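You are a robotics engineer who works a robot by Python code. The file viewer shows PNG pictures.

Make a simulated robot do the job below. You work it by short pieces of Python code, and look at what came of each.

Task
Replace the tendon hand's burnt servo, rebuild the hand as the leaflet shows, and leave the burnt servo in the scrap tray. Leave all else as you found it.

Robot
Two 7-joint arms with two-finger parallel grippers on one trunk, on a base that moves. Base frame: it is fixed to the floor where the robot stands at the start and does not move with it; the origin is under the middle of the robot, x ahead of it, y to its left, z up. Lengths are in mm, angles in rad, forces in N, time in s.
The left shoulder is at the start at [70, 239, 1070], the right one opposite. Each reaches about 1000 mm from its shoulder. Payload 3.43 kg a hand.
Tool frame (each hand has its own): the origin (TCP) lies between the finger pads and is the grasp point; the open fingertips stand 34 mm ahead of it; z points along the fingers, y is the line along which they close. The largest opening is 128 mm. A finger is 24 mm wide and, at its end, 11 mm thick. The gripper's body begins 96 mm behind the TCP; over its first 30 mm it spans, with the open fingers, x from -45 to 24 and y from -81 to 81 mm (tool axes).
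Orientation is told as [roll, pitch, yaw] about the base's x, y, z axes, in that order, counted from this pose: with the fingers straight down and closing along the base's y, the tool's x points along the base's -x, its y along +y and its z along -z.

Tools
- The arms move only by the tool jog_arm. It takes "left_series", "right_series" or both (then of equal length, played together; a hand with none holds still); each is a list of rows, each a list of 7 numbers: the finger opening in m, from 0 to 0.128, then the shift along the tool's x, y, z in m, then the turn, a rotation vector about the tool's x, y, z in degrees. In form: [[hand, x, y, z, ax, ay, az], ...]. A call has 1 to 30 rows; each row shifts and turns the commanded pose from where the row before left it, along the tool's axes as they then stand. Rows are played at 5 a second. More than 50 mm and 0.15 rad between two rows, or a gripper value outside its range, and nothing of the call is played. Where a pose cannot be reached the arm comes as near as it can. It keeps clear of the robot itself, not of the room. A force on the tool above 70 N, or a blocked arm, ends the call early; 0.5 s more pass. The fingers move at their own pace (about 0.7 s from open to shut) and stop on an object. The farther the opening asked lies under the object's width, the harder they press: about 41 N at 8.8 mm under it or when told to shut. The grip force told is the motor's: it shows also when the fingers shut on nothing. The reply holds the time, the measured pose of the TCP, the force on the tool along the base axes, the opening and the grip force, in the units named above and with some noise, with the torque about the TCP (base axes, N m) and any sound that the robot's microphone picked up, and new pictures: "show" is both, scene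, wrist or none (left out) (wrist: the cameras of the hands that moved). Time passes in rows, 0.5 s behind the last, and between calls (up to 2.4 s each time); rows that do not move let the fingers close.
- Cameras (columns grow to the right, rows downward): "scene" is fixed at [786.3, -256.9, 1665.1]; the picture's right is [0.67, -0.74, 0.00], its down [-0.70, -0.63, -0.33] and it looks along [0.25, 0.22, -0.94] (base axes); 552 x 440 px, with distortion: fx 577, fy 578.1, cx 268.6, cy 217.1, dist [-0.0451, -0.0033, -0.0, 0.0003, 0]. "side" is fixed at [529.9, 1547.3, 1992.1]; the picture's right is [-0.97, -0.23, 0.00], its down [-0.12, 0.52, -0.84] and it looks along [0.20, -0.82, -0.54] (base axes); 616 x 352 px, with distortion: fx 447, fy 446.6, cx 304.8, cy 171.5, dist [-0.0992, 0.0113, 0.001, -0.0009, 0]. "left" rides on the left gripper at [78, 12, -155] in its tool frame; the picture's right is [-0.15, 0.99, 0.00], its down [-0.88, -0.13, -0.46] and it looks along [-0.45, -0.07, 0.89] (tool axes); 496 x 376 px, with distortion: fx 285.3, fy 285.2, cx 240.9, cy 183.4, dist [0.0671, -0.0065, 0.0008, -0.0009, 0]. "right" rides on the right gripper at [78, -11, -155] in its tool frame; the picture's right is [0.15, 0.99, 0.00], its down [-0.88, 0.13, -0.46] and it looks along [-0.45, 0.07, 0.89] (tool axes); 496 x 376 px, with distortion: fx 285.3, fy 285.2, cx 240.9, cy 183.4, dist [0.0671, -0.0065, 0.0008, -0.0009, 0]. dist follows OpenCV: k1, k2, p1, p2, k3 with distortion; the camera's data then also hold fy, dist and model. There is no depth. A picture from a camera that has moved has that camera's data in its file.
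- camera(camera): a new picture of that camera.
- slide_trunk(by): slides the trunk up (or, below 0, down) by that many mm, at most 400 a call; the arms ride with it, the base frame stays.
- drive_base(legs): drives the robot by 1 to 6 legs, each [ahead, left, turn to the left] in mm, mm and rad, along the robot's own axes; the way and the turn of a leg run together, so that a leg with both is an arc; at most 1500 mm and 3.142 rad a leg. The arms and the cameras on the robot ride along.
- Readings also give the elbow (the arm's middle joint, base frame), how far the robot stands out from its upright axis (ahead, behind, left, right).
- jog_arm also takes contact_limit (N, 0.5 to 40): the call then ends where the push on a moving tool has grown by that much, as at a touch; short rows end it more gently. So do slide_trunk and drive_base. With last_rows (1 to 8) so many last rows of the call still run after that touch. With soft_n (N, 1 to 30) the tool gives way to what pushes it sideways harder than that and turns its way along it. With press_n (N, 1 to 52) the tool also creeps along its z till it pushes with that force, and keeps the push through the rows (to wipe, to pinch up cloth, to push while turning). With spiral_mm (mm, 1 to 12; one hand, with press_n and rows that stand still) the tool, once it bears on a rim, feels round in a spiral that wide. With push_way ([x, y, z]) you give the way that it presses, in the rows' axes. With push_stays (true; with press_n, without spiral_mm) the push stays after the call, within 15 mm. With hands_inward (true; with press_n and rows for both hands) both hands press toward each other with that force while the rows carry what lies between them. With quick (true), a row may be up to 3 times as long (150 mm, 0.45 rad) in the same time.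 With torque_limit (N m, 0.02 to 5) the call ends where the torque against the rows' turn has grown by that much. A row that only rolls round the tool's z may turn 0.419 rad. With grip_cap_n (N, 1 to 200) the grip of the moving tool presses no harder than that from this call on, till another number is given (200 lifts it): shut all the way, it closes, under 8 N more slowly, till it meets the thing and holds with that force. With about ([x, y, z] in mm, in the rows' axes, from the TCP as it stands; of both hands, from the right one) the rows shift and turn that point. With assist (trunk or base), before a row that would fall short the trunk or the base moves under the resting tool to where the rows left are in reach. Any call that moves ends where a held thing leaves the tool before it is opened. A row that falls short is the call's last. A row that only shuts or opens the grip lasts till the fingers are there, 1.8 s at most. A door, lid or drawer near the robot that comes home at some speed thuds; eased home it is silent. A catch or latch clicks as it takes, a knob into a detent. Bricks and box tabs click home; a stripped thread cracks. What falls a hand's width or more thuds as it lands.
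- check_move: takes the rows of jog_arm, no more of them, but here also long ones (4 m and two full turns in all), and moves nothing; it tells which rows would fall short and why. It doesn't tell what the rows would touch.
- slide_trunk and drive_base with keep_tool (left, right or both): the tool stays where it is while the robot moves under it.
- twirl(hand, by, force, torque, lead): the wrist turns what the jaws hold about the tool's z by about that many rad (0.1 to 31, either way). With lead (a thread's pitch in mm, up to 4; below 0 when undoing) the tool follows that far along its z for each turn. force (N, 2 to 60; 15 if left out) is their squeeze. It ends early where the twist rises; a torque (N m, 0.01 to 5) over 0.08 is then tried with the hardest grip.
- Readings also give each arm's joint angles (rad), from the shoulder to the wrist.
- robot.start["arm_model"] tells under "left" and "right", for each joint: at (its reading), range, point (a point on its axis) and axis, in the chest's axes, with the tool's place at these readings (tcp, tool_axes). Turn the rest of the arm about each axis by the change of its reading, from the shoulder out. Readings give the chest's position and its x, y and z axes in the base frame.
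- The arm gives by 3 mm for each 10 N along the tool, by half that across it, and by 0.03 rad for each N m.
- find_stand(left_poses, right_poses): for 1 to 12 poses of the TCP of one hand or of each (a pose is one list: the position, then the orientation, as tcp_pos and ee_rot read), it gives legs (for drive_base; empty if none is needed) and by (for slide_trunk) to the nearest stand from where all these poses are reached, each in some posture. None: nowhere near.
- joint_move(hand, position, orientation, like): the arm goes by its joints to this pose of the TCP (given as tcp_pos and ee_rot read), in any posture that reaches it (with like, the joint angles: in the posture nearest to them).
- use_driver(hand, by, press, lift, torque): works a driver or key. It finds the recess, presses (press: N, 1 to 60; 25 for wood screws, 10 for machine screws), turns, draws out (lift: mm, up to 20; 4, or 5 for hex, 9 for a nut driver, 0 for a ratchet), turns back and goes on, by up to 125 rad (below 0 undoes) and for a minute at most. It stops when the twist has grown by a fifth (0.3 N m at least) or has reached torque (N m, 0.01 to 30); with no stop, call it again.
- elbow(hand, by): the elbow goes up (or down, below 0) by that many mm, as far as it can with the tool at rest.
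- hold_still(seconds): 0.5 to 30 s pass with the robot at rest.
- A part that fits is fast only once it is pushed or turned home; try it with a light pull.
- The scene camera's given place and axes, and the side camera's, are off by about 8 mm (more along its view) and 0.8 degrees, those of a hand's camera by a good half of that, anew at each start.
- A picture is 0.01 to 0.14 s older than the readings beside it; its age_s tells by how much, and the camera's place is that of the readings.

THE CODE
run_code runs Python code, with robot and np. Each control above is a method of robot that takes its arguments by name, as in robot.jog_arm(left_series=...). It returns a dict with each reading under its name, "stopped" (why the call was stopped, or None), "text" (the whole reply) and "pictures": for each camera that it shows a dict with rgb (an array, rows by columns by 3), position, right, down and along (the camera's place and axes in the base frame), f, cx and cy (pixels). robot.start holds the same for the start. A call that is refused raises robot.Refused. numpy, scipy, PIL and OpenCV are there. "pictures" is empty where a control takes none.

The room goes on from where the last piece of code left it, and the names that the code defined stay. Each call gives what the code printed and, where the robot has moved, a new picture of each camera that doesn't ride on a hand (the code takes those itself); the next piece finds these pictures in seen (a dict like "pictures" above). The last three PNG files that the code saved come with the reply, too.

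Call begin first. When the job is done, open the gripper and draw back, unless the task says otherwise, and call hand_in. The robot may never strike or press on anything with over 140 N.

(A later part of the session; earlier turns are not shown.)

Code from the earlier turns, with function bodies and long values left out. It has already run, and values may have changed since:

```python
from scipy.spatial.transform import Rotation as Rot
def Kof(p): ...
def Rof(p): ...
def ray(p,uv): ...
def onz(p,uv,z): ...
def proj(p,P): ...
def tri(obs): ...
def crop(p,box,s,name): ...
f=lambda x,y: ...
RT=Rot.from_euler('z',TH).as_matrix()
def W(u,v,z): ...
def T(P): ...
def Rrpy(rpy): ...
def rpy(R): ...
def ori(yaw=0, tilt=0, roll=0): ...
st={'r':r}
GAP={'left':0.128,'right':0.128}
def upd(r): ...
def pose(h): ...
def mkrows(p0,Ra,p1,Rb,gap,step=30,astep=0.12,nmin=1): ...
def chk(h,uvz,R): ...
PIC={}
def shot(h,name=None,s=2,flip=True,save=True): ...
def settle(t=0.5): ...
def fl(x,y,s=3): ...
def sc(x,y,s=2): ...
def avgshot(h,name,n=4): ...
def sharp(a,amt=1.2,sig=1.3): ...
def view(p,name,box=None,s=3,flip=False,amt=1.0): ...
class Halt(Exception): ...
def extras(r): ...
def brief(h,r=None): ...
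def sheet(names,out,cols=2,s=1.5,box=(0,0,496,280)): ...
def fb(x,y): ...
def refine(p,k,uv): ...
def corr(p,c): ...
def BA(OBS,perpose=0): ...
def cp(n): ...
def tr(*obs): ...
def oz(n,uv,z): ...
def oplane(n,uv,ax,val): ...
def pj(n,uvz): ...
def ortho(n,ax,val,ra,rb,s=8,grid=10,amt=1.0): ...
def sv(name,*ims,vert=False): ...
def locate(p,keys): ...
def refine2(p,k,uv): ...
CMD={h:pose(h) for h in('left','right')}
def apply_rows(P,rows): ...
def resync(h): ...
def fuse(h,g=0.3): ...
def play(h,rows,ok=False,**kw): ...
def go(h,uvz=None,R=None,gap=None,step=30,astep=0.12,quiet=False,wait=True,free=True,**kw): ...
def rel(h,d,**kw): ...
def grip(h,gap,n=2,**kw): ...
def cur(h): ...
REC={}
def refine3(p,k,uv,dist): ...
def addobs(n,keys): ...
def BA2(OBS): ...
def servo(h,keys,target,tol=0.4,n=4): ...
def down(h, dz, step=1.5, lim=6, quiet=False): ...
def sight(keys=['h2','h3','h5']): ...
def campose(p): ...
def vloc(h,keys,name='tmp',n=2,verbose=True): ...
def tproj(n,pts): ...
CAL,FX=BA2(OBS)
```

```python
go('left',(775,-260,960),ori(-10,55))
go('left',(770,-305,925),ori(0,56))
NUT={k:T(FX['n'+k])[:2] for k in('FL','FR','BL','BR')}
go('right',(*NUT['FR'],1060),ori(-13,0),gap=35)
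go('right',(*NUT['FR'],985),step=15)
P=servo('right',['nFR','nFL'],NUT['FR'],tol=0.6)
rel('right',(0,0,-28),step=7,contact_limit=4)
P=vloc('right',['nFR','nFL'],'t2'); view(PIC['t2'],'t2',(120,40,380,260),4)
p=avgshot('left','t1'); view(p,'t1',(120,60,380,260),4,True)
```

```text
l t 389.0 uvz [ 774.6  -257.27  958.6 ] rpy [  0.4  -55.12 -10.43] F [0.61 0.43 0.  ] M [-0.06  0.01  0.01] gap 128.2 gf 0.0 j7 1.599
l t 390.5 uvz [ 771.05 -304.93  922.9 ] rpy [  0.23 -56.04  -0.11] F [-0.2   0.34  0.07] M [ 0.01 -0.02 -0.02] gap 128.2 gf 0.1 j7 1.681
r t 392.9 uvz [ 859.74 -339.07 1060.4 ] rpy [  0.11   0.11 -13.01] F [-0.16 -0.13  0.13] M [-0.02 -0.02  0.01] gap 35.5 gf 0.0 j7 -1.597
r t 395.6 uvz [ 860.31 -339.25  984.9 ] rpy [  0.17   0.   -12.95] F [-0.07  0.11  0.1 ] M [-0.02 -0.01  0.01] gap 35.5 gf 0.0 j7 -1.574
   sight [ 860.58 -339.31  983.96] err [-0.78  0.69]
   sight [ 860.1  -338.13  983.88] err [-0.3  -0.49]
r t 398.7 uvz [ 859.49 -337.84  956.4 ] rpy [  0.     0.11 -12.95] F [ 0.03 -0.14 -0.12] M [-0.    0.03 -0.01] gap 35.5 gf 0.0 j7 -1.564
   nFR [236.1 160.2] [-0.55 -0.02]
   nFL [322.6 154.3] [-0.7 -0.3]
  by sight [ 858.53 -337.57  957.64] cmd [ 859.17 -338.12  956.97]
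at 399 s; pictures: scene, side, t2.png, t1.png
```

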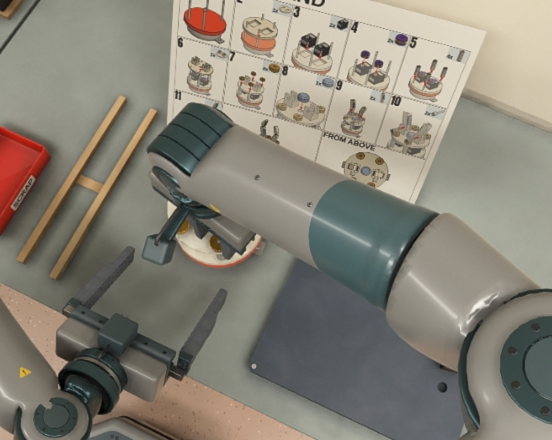

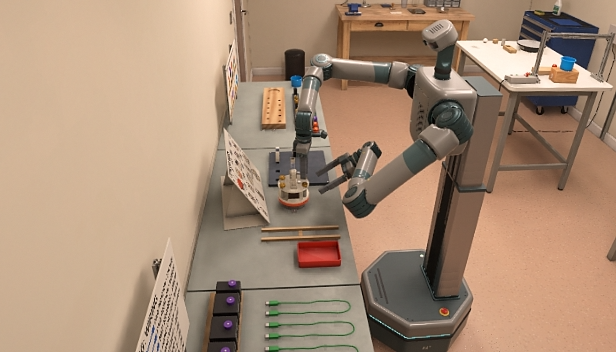

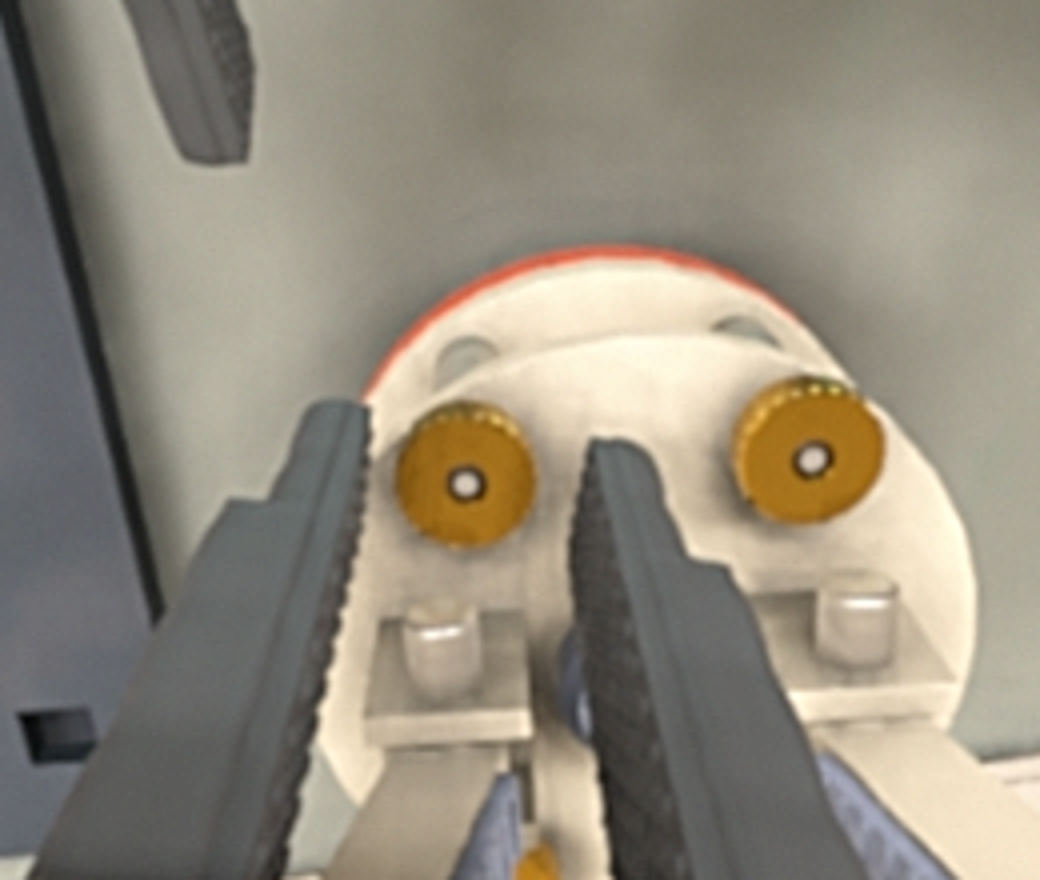

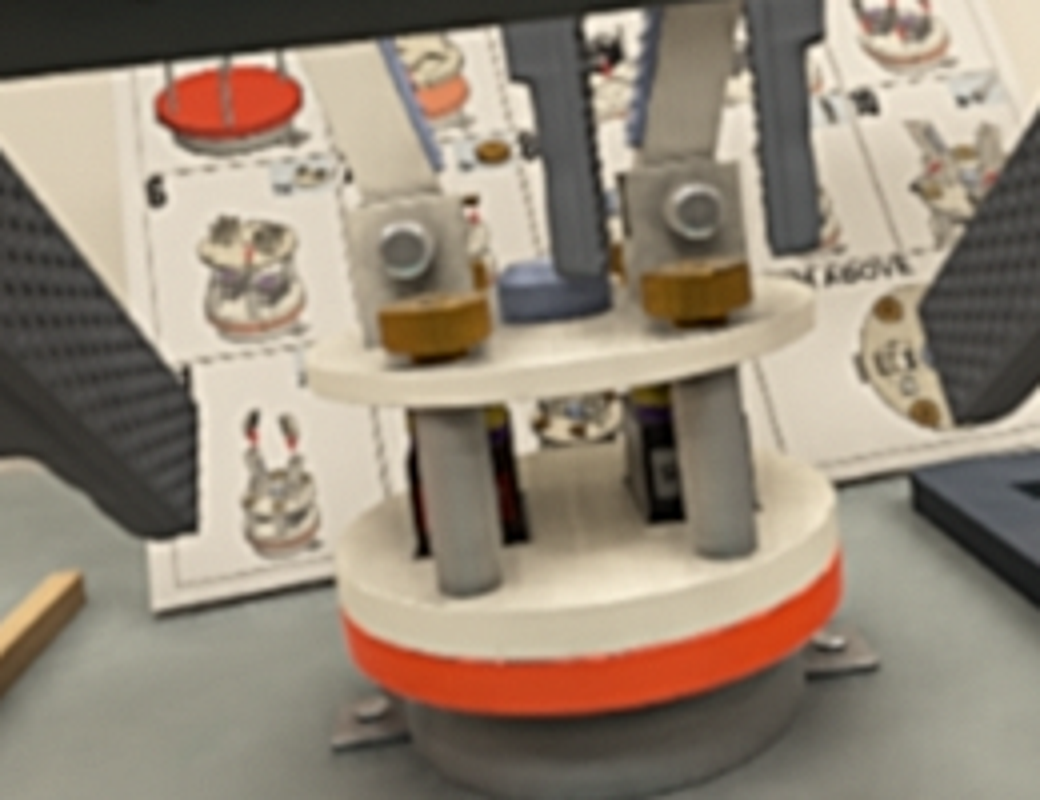

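```python
def sfuse(h,P,g=0.5):
    p,R=CMD[h]; d=np.array(P)-T(p); d[2]*=0.5; CMD[h]=(p+g*(RT@d),R)
def servo(h,keys,target,z=None,n=3,g=(0.7,0.5,0.4,0.3),verbose=True):
    z=cur(h)[2] if z is None else z
    for i in range(n):
        P=vloc(h,keys,verbose=False)
        if verbose: print('   sight',P,'err',np.array(target)-P[:2])
        sfuse(h,P,g[min(i,3)]); go(h,(*target,z),quiet=True,free=False,step=5)
    return P
servo('right',['nFR','nFL'],NUT['FR'],n=2)
go('right',(*NUT['FR'],943.4),step=4,contact_limit=4,free=False)
go('right',None,ori(-37,0),astep=0.05,contact_limit=3,free=False)
p=avgshot('right','t2'); view(PIC['t2'],'t2',(140,80,360,260),4)
go('right',None,ori(11,0),astep=0.05,contact_limit=3,free=False)
p=avgshot('right','t3'); view(PIC['t3'],'t3',(140,80,360,260),4)
p=avgshot('left','t1'); view(p,'t1',(120,60,380,260),4,True)
```

```text
sight [ 858.53 -337.57  957.64] err [ 1.26 -1.05]
   sight [ 861.05 -338.44  955.45] err [-1.26 -0.18]
r t 402.5 uvz [ 860.41 -338.23  945.1 ] rpy [  0.11   0.17 -12.89] F [ 0.2   0.04 -0.04] M [ 0.02 -0.01 -0.02] gap 35.5 gf 0.1 j7 -1.566
r t 405.3 uvz [ 859.77 -339.29  944.1 ] rpy [  0.17   0.06 -36.96] F [-0.07  0.34 -0.25] M [0.01 0.01 0.  ] gap 35.5 gf 0.2 j7 -1.147
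r t 409.9 uvz [ 860.08 -338.65  942.6 ] rpy [-0.06  0.23 10.77] F [0.25 0.5  0.02] M [ 0.02 -0.02  0.02] gap 35.5 gf 0.1 j7 -1.983
at 410 s; pictures: scene, side, t2.png, t3.png, t1.png
```

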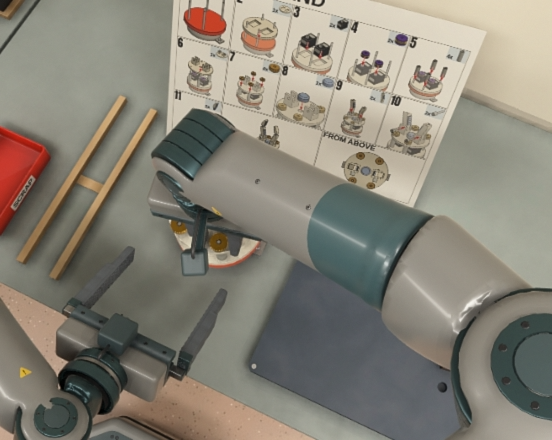

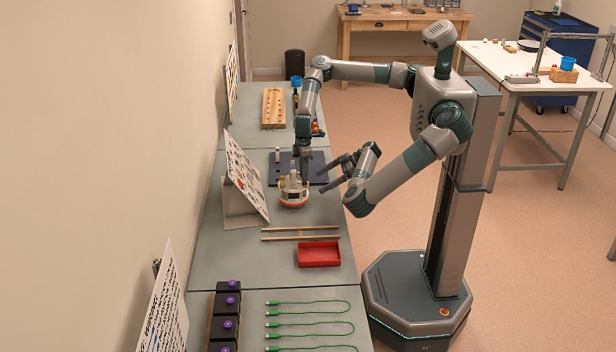

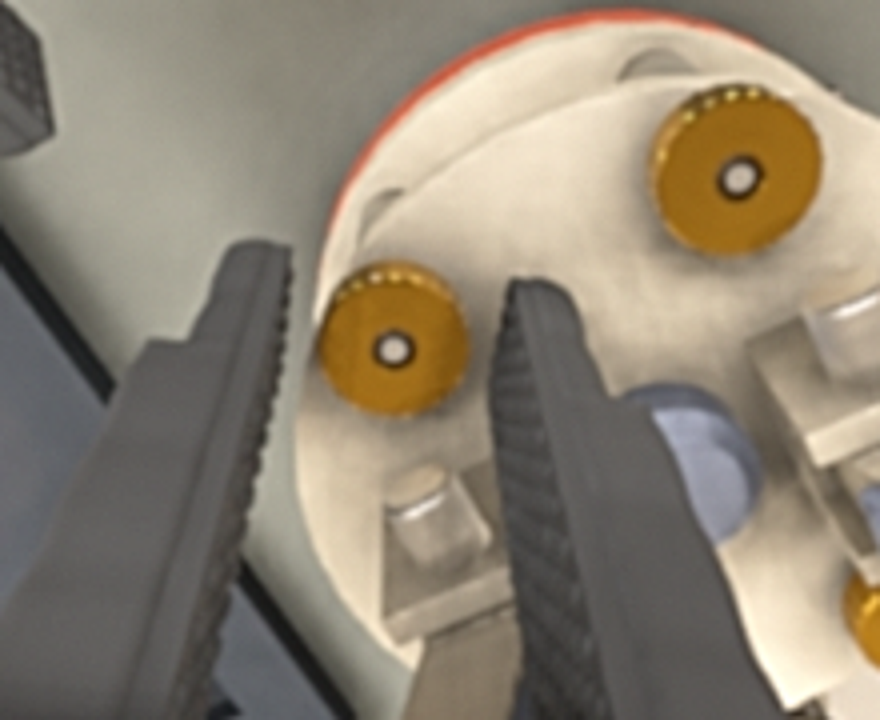

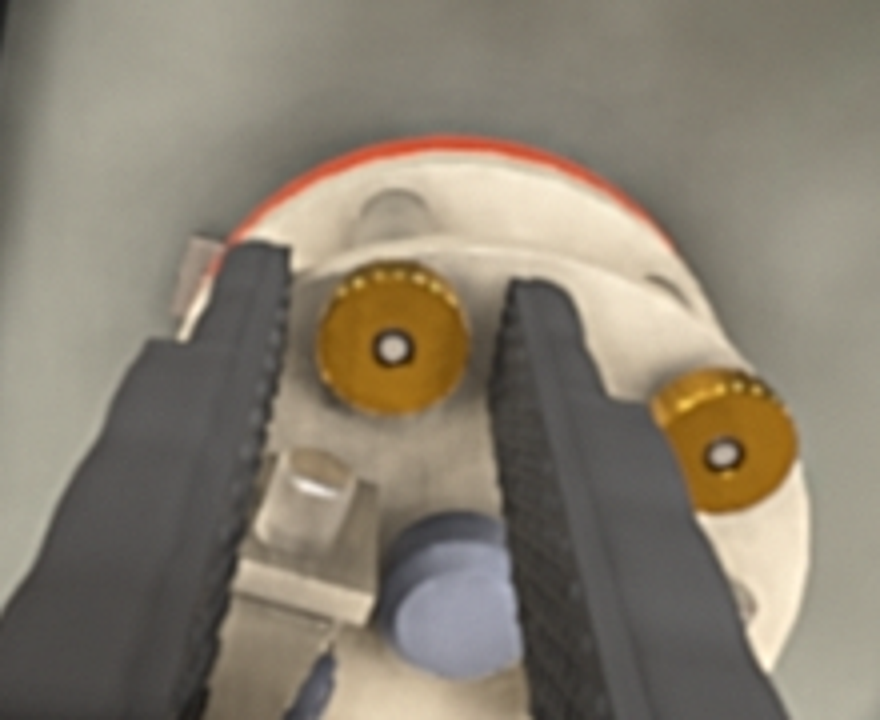

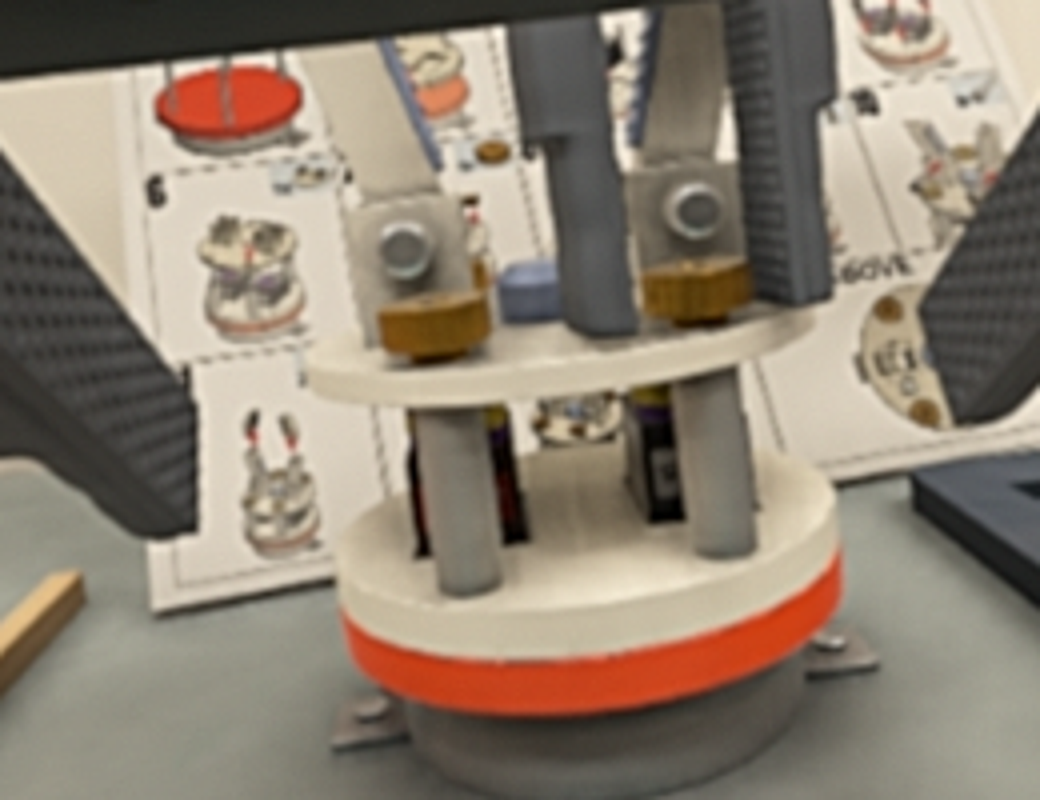

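```python
go('right',None,ori(-37,0),astep=0.2,free=False)
grip('right',0,n=3)
for y in (-36.5,-36,-35.5,-35,-34,-33,-32,-30,-27,-22,-15,-5,5,11):
    go('right',None,ori(y,0),free=False)
```

```text
r t 411.8 uvz [ 859.18 -339.53  942.9 ] rpy [  0.06   0.11 -36.9 ] F [ 0.3  -0.06 -0.21] M [-0.03 -0.01 -0.01] gap 35.5 gf 0.0 j7 -1.145
r t 413.5 uvz [ 859.3  -339.14  942.9 ] rpy [  0.06   0.11 -36.9 ] F [ 0.62 -0.81  0.39] M [-0.02 -0.02 -0.04] gap 23.7 gf 24.3 j7 -1.147
r t 414.3 uvz [ 859.3  -339.14  942.9 ] rpy [  0.06   0.11 -36.9 ] F [ 0.8  -0.72  0.48] M [ 0.02 -0.05  0.  ] gap 23.7 gf 24.8 j7 -1.145
r t 415.5 uvz [ 859.3  -339.14  943.  ] rpy [  0.     0.17 -36.33] F [-0.2   1.53  0.04] M [ 0.04 -0.02 -0.03] gap 23.7 gf 24.6 j7 -1.159
r t 416.5 uvz [ 860.51 -339.62  942.5 ] rpy [  0.06   0.23 -35.75] F [-1.16  2.12 -0.27] M [ 0.04  0.01 -0.03] gap 23.7 gf 24.7 j7 -1.169
r t 417.4 uvz [ 860.44 -339.5   942.5 ] rpy [  0.     0.11 -35.41] F [-0.86  1.78  0.1 ] M [ 0.16  0.02 -0.04] gap 23.7 gf 25.0 j7 -1.173
r t 418.4 uvz [ 860.41 -339.59  942.5 ] rpy [ -0.11   0.06 -34.38] F [-1.12  1.88  0.14] M [ 0.01 -0.   -0.07] gap 23.7 gf 25.1 j7 -1.19
r t 419.3 uvz [ 860.41 -339.59  942.5 ] rpy [  0.     0.11 -33.46] F [-0.78  2.15  0.03] M [ 0.    0.01 -0.03] gap 23.7 gf 24.7 j7 -1.208
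r t 420.2 uvz [ 860.51 -339.62  942.5 ] rpy [ -0.06   0.17 -32.54] F [-0.9   2.69  0.38] M [ 0.01 -0.01 -0.02] gap 23.7 gf 24.5 j7 -1.225
r t 421.3 uvz [ 860.39 -339.69  942.5 ] rpy [  0.23   0.06 -30.25] F [-0.91  2.69 -0.06] M [-0.03  0.08 -0.06] gap 23.7 gf 24.5 j7 -1.262
r t 422.3 uvz [ 860.39 -339.69  942.5 ] rpy [  0.06   0.   -27.22] F [-0.86  2.29 -0.08] M [ 0.13  0.05 -0.06] gap 23.7 gf 24.3 j7 -1.311
r t 423.5 uvz [ 860.39 -339.69  942.5 ] rpy [  0.11   0.17 -22.23] F [-1.05  2.21  0.12] M [ 0.01  0.01 -0.03] gap 23.7 gf 24.6 j7 -1.4
r t 425.0 uvz [ 860.45 -339.81  942.5 ] rpy [  0.11   0.17 -15.13] F [-2.69 -2.14  0.33] M [ 0.02 -0.01 -0.04] gap 23.7 gf 24.5 j7 -1.531
r t 426.5 uvz [ 860.42 -339.91  942.6 ] rpy [ 0.17  0.06 -5.16] F [ 0.13 -1.08 -0.14] M [-0.01 -0.02  0.  ] gap 23.7 gf 24.9 j7 -1.7
r t 428.0 uvz [ 860.39 -340.    942.6 ] rpy [0.11 0.17 4.76] F [-0.88  1.8   0.07] M [-0.01 -0.01 -0.06] gap 23.7 gf 24.6 j7 -1.876
r t 429.2 uvz [ 860.27 -340.07  942.6 ] rpy [ 0.11 -0.23 10.89] F [-0.52  2.26  0.  ] M [-0.06  0.05 -0.04] gap 23.7 gf 24.0 j7 -1.976
at 429 s; pictures: scene, side
```

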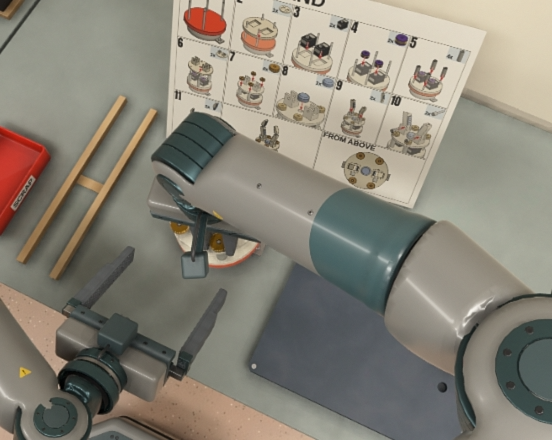

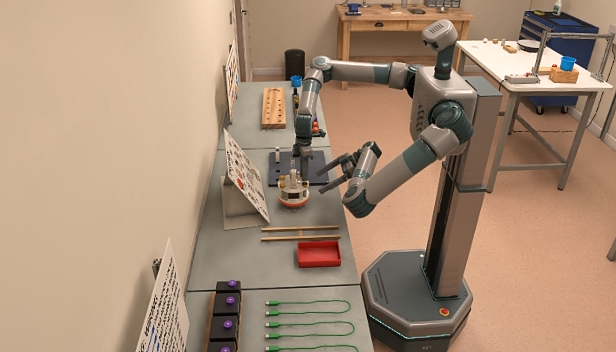

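```python
def Z(g,n=1): return [[g,0,0,0,0,0,0]]*n
def stroke(h,xy,z,y0,y1,dz=0,pull=0,opn=33,astep=0.25,**kw):
    # from wherever the shut jaws are: relax, open, go to y0, shut, turn to y1, pull
    p,R=CMD[h]; pz=W(*xy,z); o=opn/1000; rows=[]
    if GAP[h]<0.02:
        zc=T(p)[2]-stroke.pull; p1=W(*T(p)[:2],zc)
        rows+=mkrows(p,R,p1,R,0)+Z(0,1); p=p1
    rows+=Z(o,1)+mkrows(p,R,pz,ori(y0),o,astep=0.14 if np.linalg.norm(pz-p)>0 else 0.3)+Z(o,2)+Z(0,2)
    play(h,rows)
    p,R=CMD[h]
    r=play(h,mkrows(p,R,W(*xy,z+dz),ori(y1),0,astep=0.14),**kw)
    M=r[h+'_wrist_torque'][2]; F0=T(r[h+'_contact_force'])
    stroke.pull=0
    if pull and not r['stopped']:
        p,R=CMD[h]; r=play(h,mkrows(p,R,W(*xy,z+dz+pull),R,0)+Z(0,3)); stroke.pull=pull
    F=T(r.get(h+'_mean force',r[h+'_contact_force']))
    return r,M,F0,F
stroke.pull=0
def nutz(name,k):
    # nut top height from the left camera: brass blob's vertical extent at the nut's place
    im=ortho(name,0,NUT[k][0]-12,(NUT[k][1]+6,NUT[k][1]-6),(945,900),10,grid=0,amt=0).astype(float)
    g=(im[...,0]-im[...,2])/(im[...,0]+im[...,2]+20); m=g.mean(1)>0.33; idx=np.where(m)[0]
    return 945-idx.min()/10,945-idx.max()/10
avgshot('left','t0'); print(nutz('t1','FR'),nutz('t0','FR'))
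tot=48
for i in range(8):
    r,M,F0,F=stroke('right',NUT['FR'],943.4,-37,11,dz=0.2,pull=1.5); tot+=48
    avgshot('left','t0',2); print(tot,'M',M,'F0',F0,'F',F,'gap',r['right_finger_gap'],'z',r['right_tcp_pos'][2],nutz('t0','FR'))
    if F[2]>-1.5: break
view(PIC['t0'],'t1',(120,60,380,260),4,True)
```

```text
(np.float64(921.2), np.float64(909.5)) (np.float64(921.4), np.float64(909.5))
96 M -0.03 F0 [-0.07 -1.24 -0.1 ] F [ 0.61 -0.39 -4.15] gap 23.7 z 944.1 (np.float64(921.8), np.float64(909.7))
144 M -0.02 F0 [-0.43  0.97  2.8 ] F [-0.81  1.84  0.25] gap 23.6 z 944.0 (np.float64(922.0), np.float64(909.8))
at 442 s; pictures: scene, side, t1.png
```

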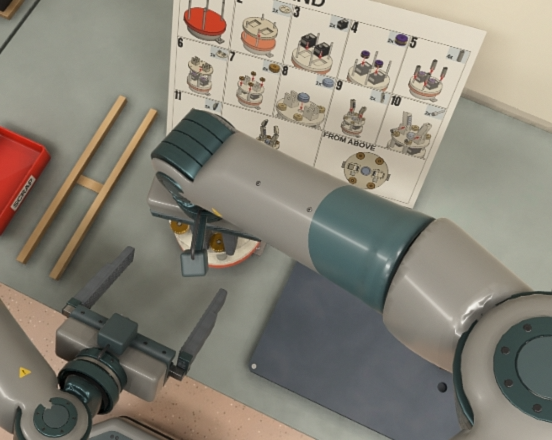

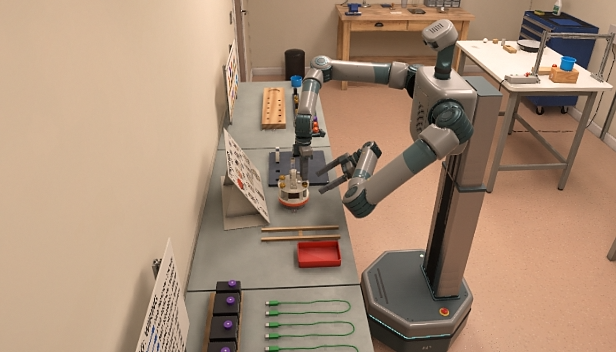

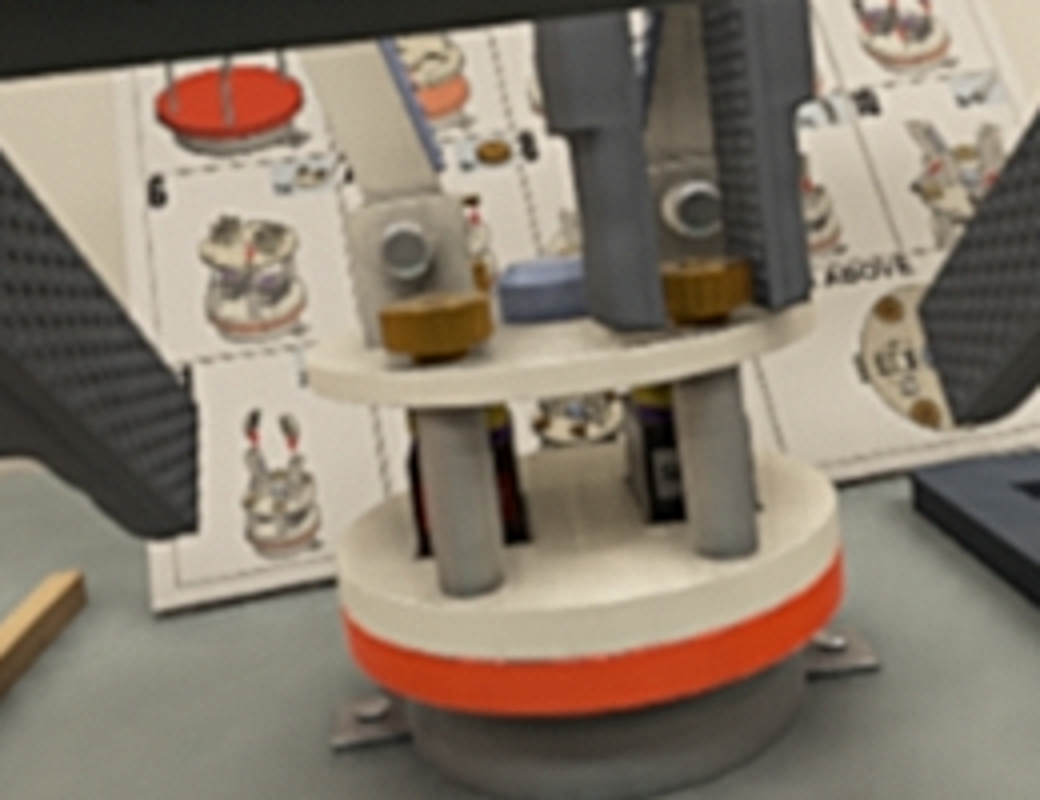

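```python
def undo(h,k,y0,y1,tot,nmax=30,pitch=1.5,watch=True,z0=943.4):
    for i in range(nmax):
        z=z0+pitch*tot/360
        r,M,F0,F=stroke(h,NUT[k],z,y0,y1,dz=pitch*abs(y1-y0)/360,pull=1.5); tot+=abs(y1-y0)
        while F[2]>-2 and stroke.pull<4.4:
            p,R=CMD[h]; r=play(h,mkrows(p,R,p+[0,0,1.5],R,0)+Z(0,3)); stroke.pull+=1.5; F=T(r[h+'_mean force'])
        s=''
        if watch: avgshot('left','t0',2); s=np.array(nutz('t0',k))
        print(tot,'M',M,'F0',F0,'F',F,'pull',stroke.pull,'gap',r[h+'_finger_gap'],'z',r[h+'_tcp_pos'][2],s)
        if r[h+'_finger_gap']<20 or np.hypot(*F[:2])>8: raise Halt()
        if F[2]>-2: print('FREE'); break
    return tot
tot=undo('right','FR',-37,11,tot,nmax=14)
view(PIC['t0'],'t1',(120,60,380,260),4,True)
```

```text
192 M -0.03 F0 [-1.28  1.96  0.2 ] F [-0.32  0.78 -2.14] pull 1.5 gap 24.1 z 944.2 [922. 910.]
240 M -0.03 F0 [2.9  0.26 2.5 ] F [ 1.02  0.08 -4.1 ] pull 3.0 gap 23.6 z 943.6 [922.  910.1]
288 M -0.02 F0 [-0.52 -2.04  0.3 ] F [-0.17  1.1  -4.47] pull 1.5 gap 23.7 z 945.9 [922.1 910.1]
336 M -0.04 F0 [ 1.12 -0.45  0.4 ] F [ 0.13  1.13 -2.95] pull 1.5 gap 23.8 z 944.0 [922.3 910.3]
384 M -0.03 F0 [-2.33 -0.43 -0.7 ] F [-2.92  0.43 -2.09] pull 1.5 gap 23.6 z 944.0 [922.3 910.3]
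432 M 0.0 F0 [ 1.57 -0.69 -0.8 ] F [ 1.3  -0.07 -4.23] pull 1.5 gap 24.1 z 944.3 [922.7 910.4]
480 M -0.02 F0 [-3.26  0.27 -0.2 ] F [-2.3  -0.17 -4.96] pull 3.0 gap 23.5 z 944.5 [922.8 910.6]
528 M 0.01 F0 [-1.27  1.65  0.2 ] F [-1.32  2.47 -2.39] pull 1.5 gap 23.9 z 943.9 [922.9 910.6]
576 M 0.0 F0 [-0.29  0.4   0.7 ] F [ 0.12  0.25 -4.02] pull 1.5 gap 23.9 z 943.7 [923.  910.7]
624 M -0.02 F0 [2.62 0.03 0.  ] F [ 3.2   0.39 -4.42] pull 3.0 gap 23.7 z 943.7 [923.5 910.9]
672 M -0.04 F0 [ 1.4  -0.22  3.1 ] F [ 1.13  1.2  -5.11] pull 3.0 gap 23.9 z 943.6 [923.5 911. ]
720 M -0.02 F0 [ 0.64 -0.3   0.7 ] F [ 0.68 -0.82 -2.52] pull 1.5 gap 23.6 z 943.4 [923.6 911.1]
768 M 0.02 F0 [ 0.33 -1.98 -0.1 ] F [ 1.29 -0.97 -2.39] pull 1.5 gap 23.9 z 944.0 [923.6 911.2]
816 M -0.02 F0 [0.72 0.3  0.7 ] F [ 0.38  0.42 -2.9 ] pull 1.5 gap 23.9 z 943.7 [923.6 911.3]
at 535 s; pictures: scene, side, t1.png
```

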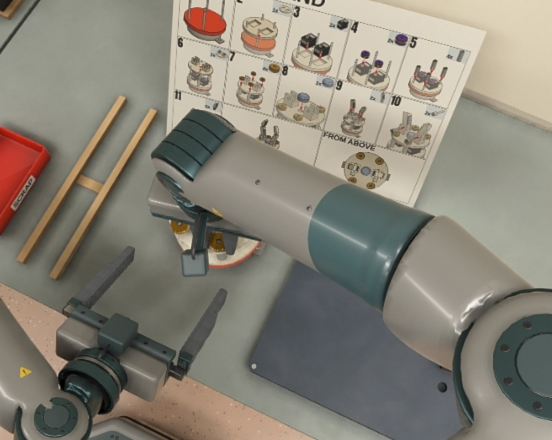

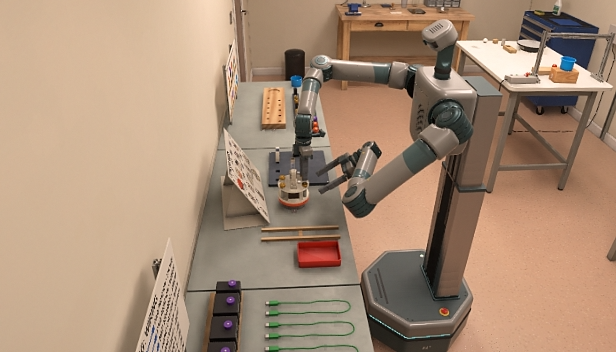

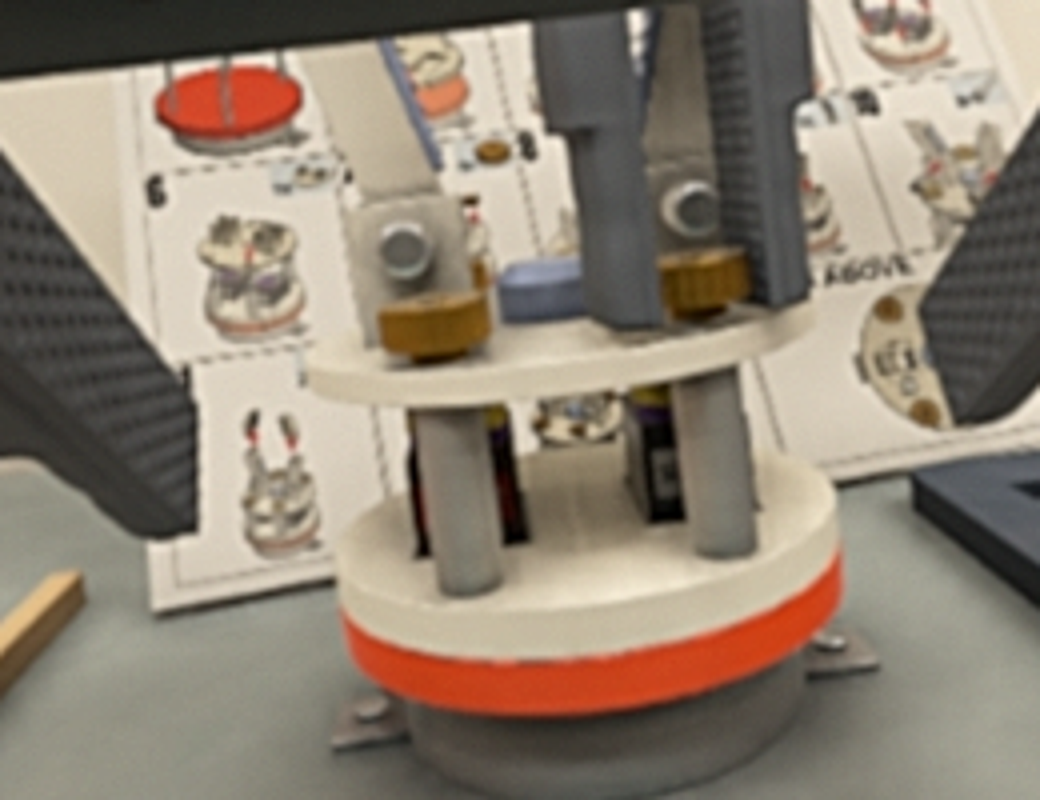

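```python
def mkrows(p0,Ra,p1,Rb,gap,step=30,astep=0.12,nmin=1):
    rv=Rot.from_matrix(Ra.T@Rb).as_rotvec()
    n=int(max(nmin,np.ceil(np.linalg.norm(p1-p0)/step-1e-6),np.ceil(np.linalg.norm(rv)/astep)))
    rows=[];R=Ra;p=p0.copy()
    for i in range(n):
        pt=p0+(p1-p0)*(i+1)/n; Rt=Ra@Rot.from_rotvec(rv*(i+1)/n).as_matrix()
        d=np.round(R.T@(pt-p),1); a=np.round(np.degrees(Rot.from_matrix(R.T@Rt).as_rotvec()),1)
        rows.append([gap,*[round(float(x)/1000,4) for x in d],*map(float,a)])
        p=p+R@d; R=R@Rot.from_rotvec(np.radians(a)).as_matrix()
    return rows
rel('right',(0,0,-1.5)); stroke.pull=0
grip('right',33)
resync('right'); print(cur('right'))
servo('right',['nFL'],NUT['FR'],z=945.5,n=3)
brief('right')
tot=undo('right','FR',-37,11,tot,nmax=16,pitch=1.0)
view(PIC['t0'],'t1',(120,60,380,260),4,True)
```

```text
r t 535.5 uvz [ 859.65 -339.36  943.7 ] rpy [ 0.06  0.   10.94] F [-0.07  1.07 -0.25] M [-0.06 -0.   -0.02] gap 23.9 gf 24.3 j7 -1.984
r t 536.8 uvz [ 860.26 -339.75  943.9 ] rpy [ 0.06  0.11 10.94] F [-0.09 -0.5  -0.07] M [ 0.01 -0.    0.  ] gap 32.8 gf 0.0 j7 -1.986
[ 860.26 -339.75  943.9 ]
   sight [ 860.   -339.22  943.89] err [-0.21  0.6 ]
   sight [ 860.   -338.18  944.03] err [-0.2  -0.44]
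   sight [ 859.6  -337.85  945.28] err [ 0.2  -0.77]
r t 539.5 uvz [ 860.19 -339.31  945.4 ] rpy [ 0.06  0.11 10.94] F [ 0.29  0.25 -0.1 ] M [0.01 0.02 0.03] gap 32.8 gf 0.1 j7 -1.984
864 M -0.02 F0 [ 1.18 -1.62  0.  ] F [ 0.53 -0.75 -4.32] pull 1.5 gap 23.6 z 946.3 [923.7 911.4]
912 M 0.01 F0 [0.7  2.29 1.8 ] F [-0.3   0.69 -2.31] pull 1.5 gap 24.0 z 946.8 [923.8 911.6]
960 M 0.04 F0 [ 0.18 -1.1   0.8 ] F [ 1.2  -0.94 -2.19] pull 1.5 gap 23.7 z 946.3 [924.1 911.6]
1008 M -0.01 F0 [ 0.18 -2.15  0.8 ] F [-0.39  1.76 -4.91] pull 1.5 gap 23.8 z 946.5 [924.2 912. ]
1056 M -0.05 F0 [ 1.2  -1.21  0.2 ] F [ 0.56 -0.61 -2.47] pull 1.5 gap 23.7 z 946.7 [924.2 912. ]
1104 M -0.02 F0 [ 1.85 -0.46  0.1 ] F [ 0.86 -0.75 -2.74] pull 1.5 gap 23.4 z 947.4 [924.4 912.1]
1152 M -0.01 F0 [0.3  0.64 0.6 ] F [-2.36 -1.19 -3.88] pull 3.0 gap 24.1 z 948.1 [924.4 912.2]
1200 M -0.07 F0 [ 0.32 -1.67  0.4 ] F [-1.27 -1.6  -4.67] pull 1.5 gap 23.6 z 948.0 [924.7 912.4]
1248 M 0.0 F0 [ 3.43  0.62 -1.  ] F [ 1.39 -0.22 -4.16] pull 1.5 gap 23.7 z 946.5 [924.9 912.6]
1296 M -0.06 F0 [-0.47 -0.17 -0.8 ] F [ 0.75 -0.71 -2.73] pull 1.5 gap 23.6 z 947.3 [924.9 912.7]
1344 M -0.04 F0 [-4.43  1.57  1.1 ] F [-1.23  2.59 -2.04] pull 1.5 gap 23.7 z 948.7 [924.9 912.8]
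1392 M -0.06 F0 [-2.1  -0.71  0.5 ] F [-1.72  1.77 -2.6 ] pull 1.5 gap 23.8 z 947.3 [925.1 912.9]
1440 M 0.02 F0 [-2.76  0.54  2.2 ] F [-2.29 -1.25 -3.43] pull 3.0 gap 23.6 z 948.2 [925.4 913.1]
1488 M 0.01 F0 [-0.36 -0.83 -0.2 ] F [ 0.03  0.11 -0.73] pull 4.5 gap 24.0 z 952.4 [929.8 917.5]
FREE
at 633 s; pictures: scene, side, t1.png
```

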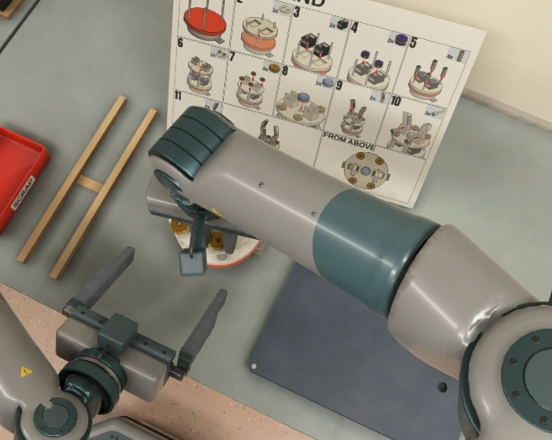

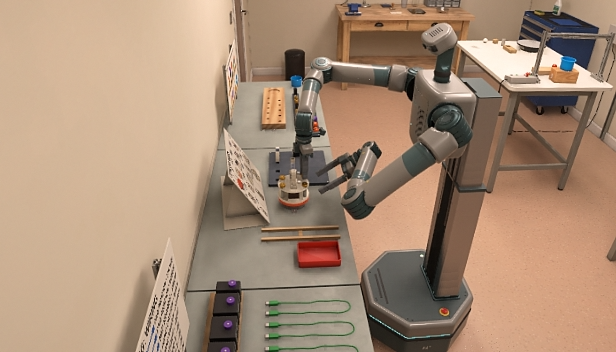

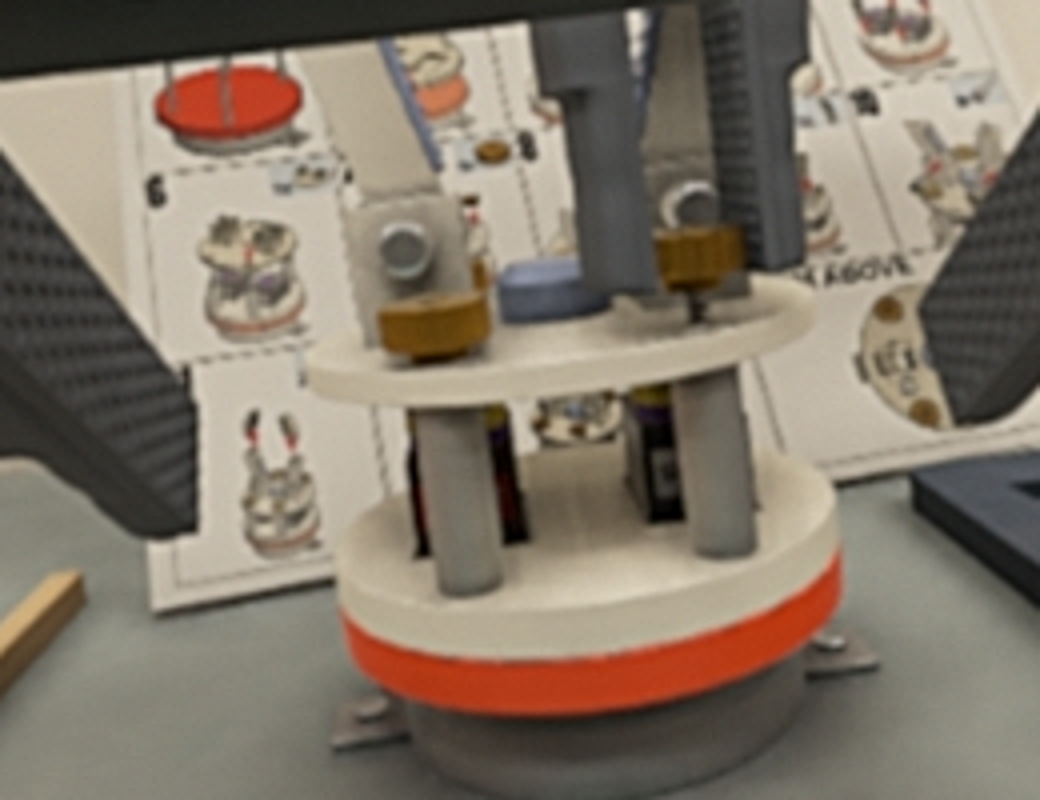

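```python
PARK={'FR':(790,-560),'FL':(790,-495),'BR':(860,-560),'BL':(860,-495)}
NREC={}
def parknut(k,yaw,out):
    h='right'; stroke.pull=0
    z=cur(h)[2]
    go(h,(*NUT[k],z+16),step=4,contact_limit=6,quiet=True)
    avgshot(h,'nut_'+k)
    go(h,(NUT[k][0]+out,NUT[k][1],1045),step=20,quiet=True)
    go(h,(*PARK[k],1045),ori(yaw),quiet=True)
    go(h,(*PARK[k],857),quiet=True)
    ok=down(h,10,step=1,lim=1.8,quiet=True); brief(h)
    if ok: raise Halt()
    NREC[k]=vloc(h,['h5'],'nutp_'+k,verbose=False) if False else campose(avgshot(h,'nutp_'+k))
    grip(h,28); grip(h,36)
    rel(h,(0,0,40),free=True)
    p=avgshot(h,'t2'); view(p,'t2',(120,40,380,260),3)
go('left',(740,-290,925),ori(0,56),ok=True)
parknut('FR',0,-10)
```

```text
l t 634.4 uvz [ 740.7  -289.64  925.1 ] rpy [  0.4  -55.98  -0.11] F [ 0.21 -0.13  0.01] M [ 0.01  0.03 -0.03] gap 128.2 gf 0.1 j7 1.513
r t 649.2 uvz [ 790.16 -559.46  851.4 ] rpy [-0.06 -0.23  0.17] F [ 0.18 -0.18  2.54] M [-0.    0.02 -0.04] gap 24.0 gf 24.1 j7 -1.937
r t 650.5 uvz [ 788.92 -561.48  850.4 ] rpy [-0.06 -0.17  0.17] F [0.11 0.4  0.28] M [-0.02  0.01 -0.02] gap 28.2 gf 0.1 j7 -1.939
r t 651.8 uvz [ 788.59 -561.17  850.2 ] rpy [ 0.06 -0.11  0.17] F [-0.09 -0.18  0.05] M [-0.03 -0.02 -0.02] gap 36.2 gf 0.1 j7 -1.939
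r t 653.4 uvz [ 788.54 -558.96  889.6 ] rpy [ 0.06 -0.11  0.17] F [-0.24  0.18 -0.14] M [-0.01  0.01  0.  ] gap 36.2 gf 0.0 j7 -1.944
at 653 s; pictures: scene, side, t2.png
```

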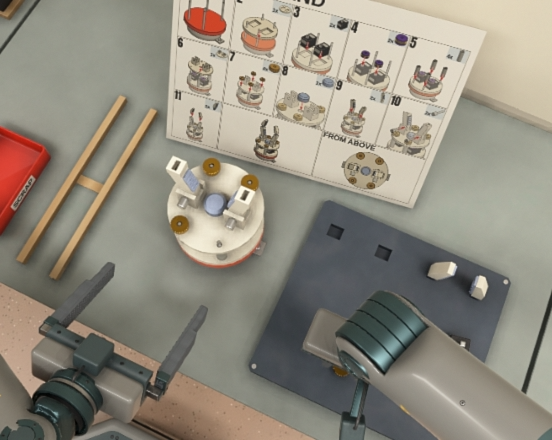

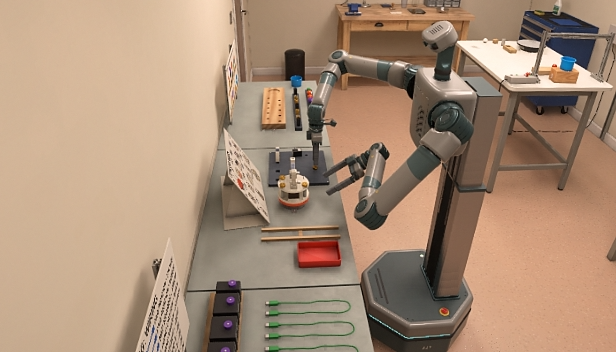

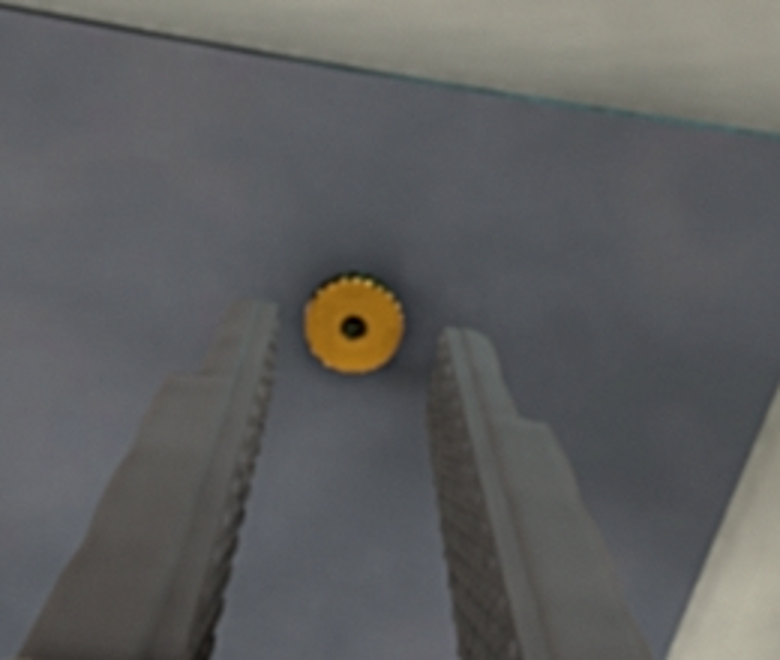

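```python
def approach(k,ymid,keys):
    h='right'; stroke.pull=0
    go(h,(*cur(h)[:2],1050),gap=35,quiet=True)
    go(h,(*NUT[k],1050),ori(ymid),quiet=True)
    go(h,(*NUT[k],975),step=15,quiet=True,contact_limit=5)
    servo(h,keys,NUT[k],n=2)
    go(h,(*NUT[k],957),step=7,contact_limit=4,free=False,quiet=True)
    servo(h,keys,NUT[k],n=2,g=(.5,.4,.3,.3))
    go(h,(*NUT[k],943.4),step=4,contact_limit=4,free=False)
def undo(h,k,y0,y1,tot,nmax=40,pitch=1.0,watch=True,z0=943.4,first=1300):
    for i in range(nmax):
        z=z0+pitch*tot/360; pl=1.5 if tot+abs(y1-y0)>first else 0
        r,M,F0,F=stroke(h,NUT[k],z,y0,y1,dz=pitch*abs(y1-y0)/360,pull=pl); tot+=abs(y1-y0)
        while pl and F[2]>-2 and stroke.pull<4.4:
            p,R=CMD[h]; r=play(h,mkrows(p,R,p+[0,0,1.5],R,0)+Z(0,3)); stroke.pull+=1.5; F=T(r[h+'_mean force'])
        s=''
        if watch and (pl or i%4==0): avgshot('left','t0',2); s=np.array(nutz('t0',k))
        if pl or i%4==0: print(tot,'M',M,'F0',F0,'F',F,'pull',stroke.pull,'gap',r[h+'_finger_gap'],'z',r[h+'_tcp_pos'][2],s)
        if r[h+'_finger_gap']<20 or np.hypot(*F[:2])>8 or abs(M)>0.3: brief(h); raise Halt()
        if pl and F[2]>-2: print('FREE'); return tot
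    raise Halt()
approach('FL',13,['nFL'])
go('right',None,ori(37,0),astep=0.07,contact_limit=3,free=False)
go('right',None,ori(-11,0),astep=0.07,contact_limit=3,free=False)
TOT={'FR':tot}
TOT['FL']=undo('right','FL',-11,37,0)
view(PIC['t0'],'t1',(120,60,380,260),4,True)
```

```text
sight [ 860.73 -277.79  974.12] err [-0.66 -0.72]
   sight [ 859.76 -278.57  974.44] err [0.32 0.06]
   sight [ 861.13 -277.77  955.82] err [-1.05 -0.74]
   sight [ 859.41 -278.29  957.85] err [ 0.66 -0.22]
r t 670.2 uvz [ 859.49 -278.22  943.6 ] rpy [-0.11 -0.17 12.66] F [-0.39 -0.17  0.05] M [-0.01  0.02  0.  ] gap 35.2 gf 0.1 j7 -1.974
r t 672.6 uvz [ 860.25 -278.14  944.7 ] rpy [ 0.    0.23 37.07] F [ 0.28 -0.31 -0.06] M [0.04 0.05 0.03] gap 35.2 gf 0.1 j7 -2.405
r t 676.1 uvz [ 860.02 -278.9   943.  ] rpy [  0.     0.23 -10.94] F [-0.03 -0.31  0.3 ] M [ 0.02  0.   -0.01] gap 35.2 gf 0.0 j7 -1.566
48 M -0.09 F0 [-2.35  1.56 -0.9 ] F [-2.35  1.56 -0.9 ] pull 0 gap 23.5 z 944.2 [921.5 910.9]
240 M 0.0 F0 [1.58 4.12 0.  ] F [1.58 4.12 0.  ] pull 0 gap 23.6 z 944.6 [922.1 911.1]
432 M 0.01 F0 [-1.12  1.81  0.2 ] F [-1.12  1.81  0.2 ] pull 0 gap 23.8 z 944.5 [922.5 911.6]
624 M -0.03 F0 [ 0.56  4.22 -0.6 ] F [ 0.56  4.22 -0.6 ] pull 0 gap 23.6 z 945.0 [923.1 912.1]
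816 M -0.03 F0 [ 0.9   4.64 -0.2 ] F [ 0.9   4.64 -0.2 ] pull 0 gap 24.3 z 946.1 [923.8 912.4]
1008 M -0.01 F0 [ 1.02  2.3  -0.4 ] F [ 1.02  2.3  -0.4 ] pull 0 gap 23.1 z 945.3 [924. 913.]
1200 M -0.03 F0 [1.09 3.54 0.5 ] F [1.09 3.54 0.5 ] pull 0 gap 24.1 z 946.6 [925.  913.5]
1344 M -0.01 F0 [1.39 4.18 0.9 ] F [ 0.42  3.32 -2.47] pull 1.5 gap 23.7 z 946.7 [924.9 913.7]
1392 M -0.02 F0 [1.58 2.76 1.  ] F [ 1.88  3.71 -4.54] pull 3.0 gap 23.8 z 947.4 [925. 914.]
1440 M -0.03 F0 [-1.46  2.75  0.  ] F [-1.35  2.97 -4.43] pull 3.0 gap 24.1 z 947.6 [925.2 914. ]
1488 M 0.02 F0 [2.22 2.46 0.5 ] F [ 1.46  3.01 -2.06] pull 4.5 gap 23.3 z 951.3 [928.4 917.6]
1536 M -0.01 F0 [1.73 3.24 2.9 ] F [ 1.73  3.3  -0.61] pull 4.5 gap 24.2 z 951.2 [927.2 915.7]
FREE
at 859 s; pictures: scene, side, t1.png
```

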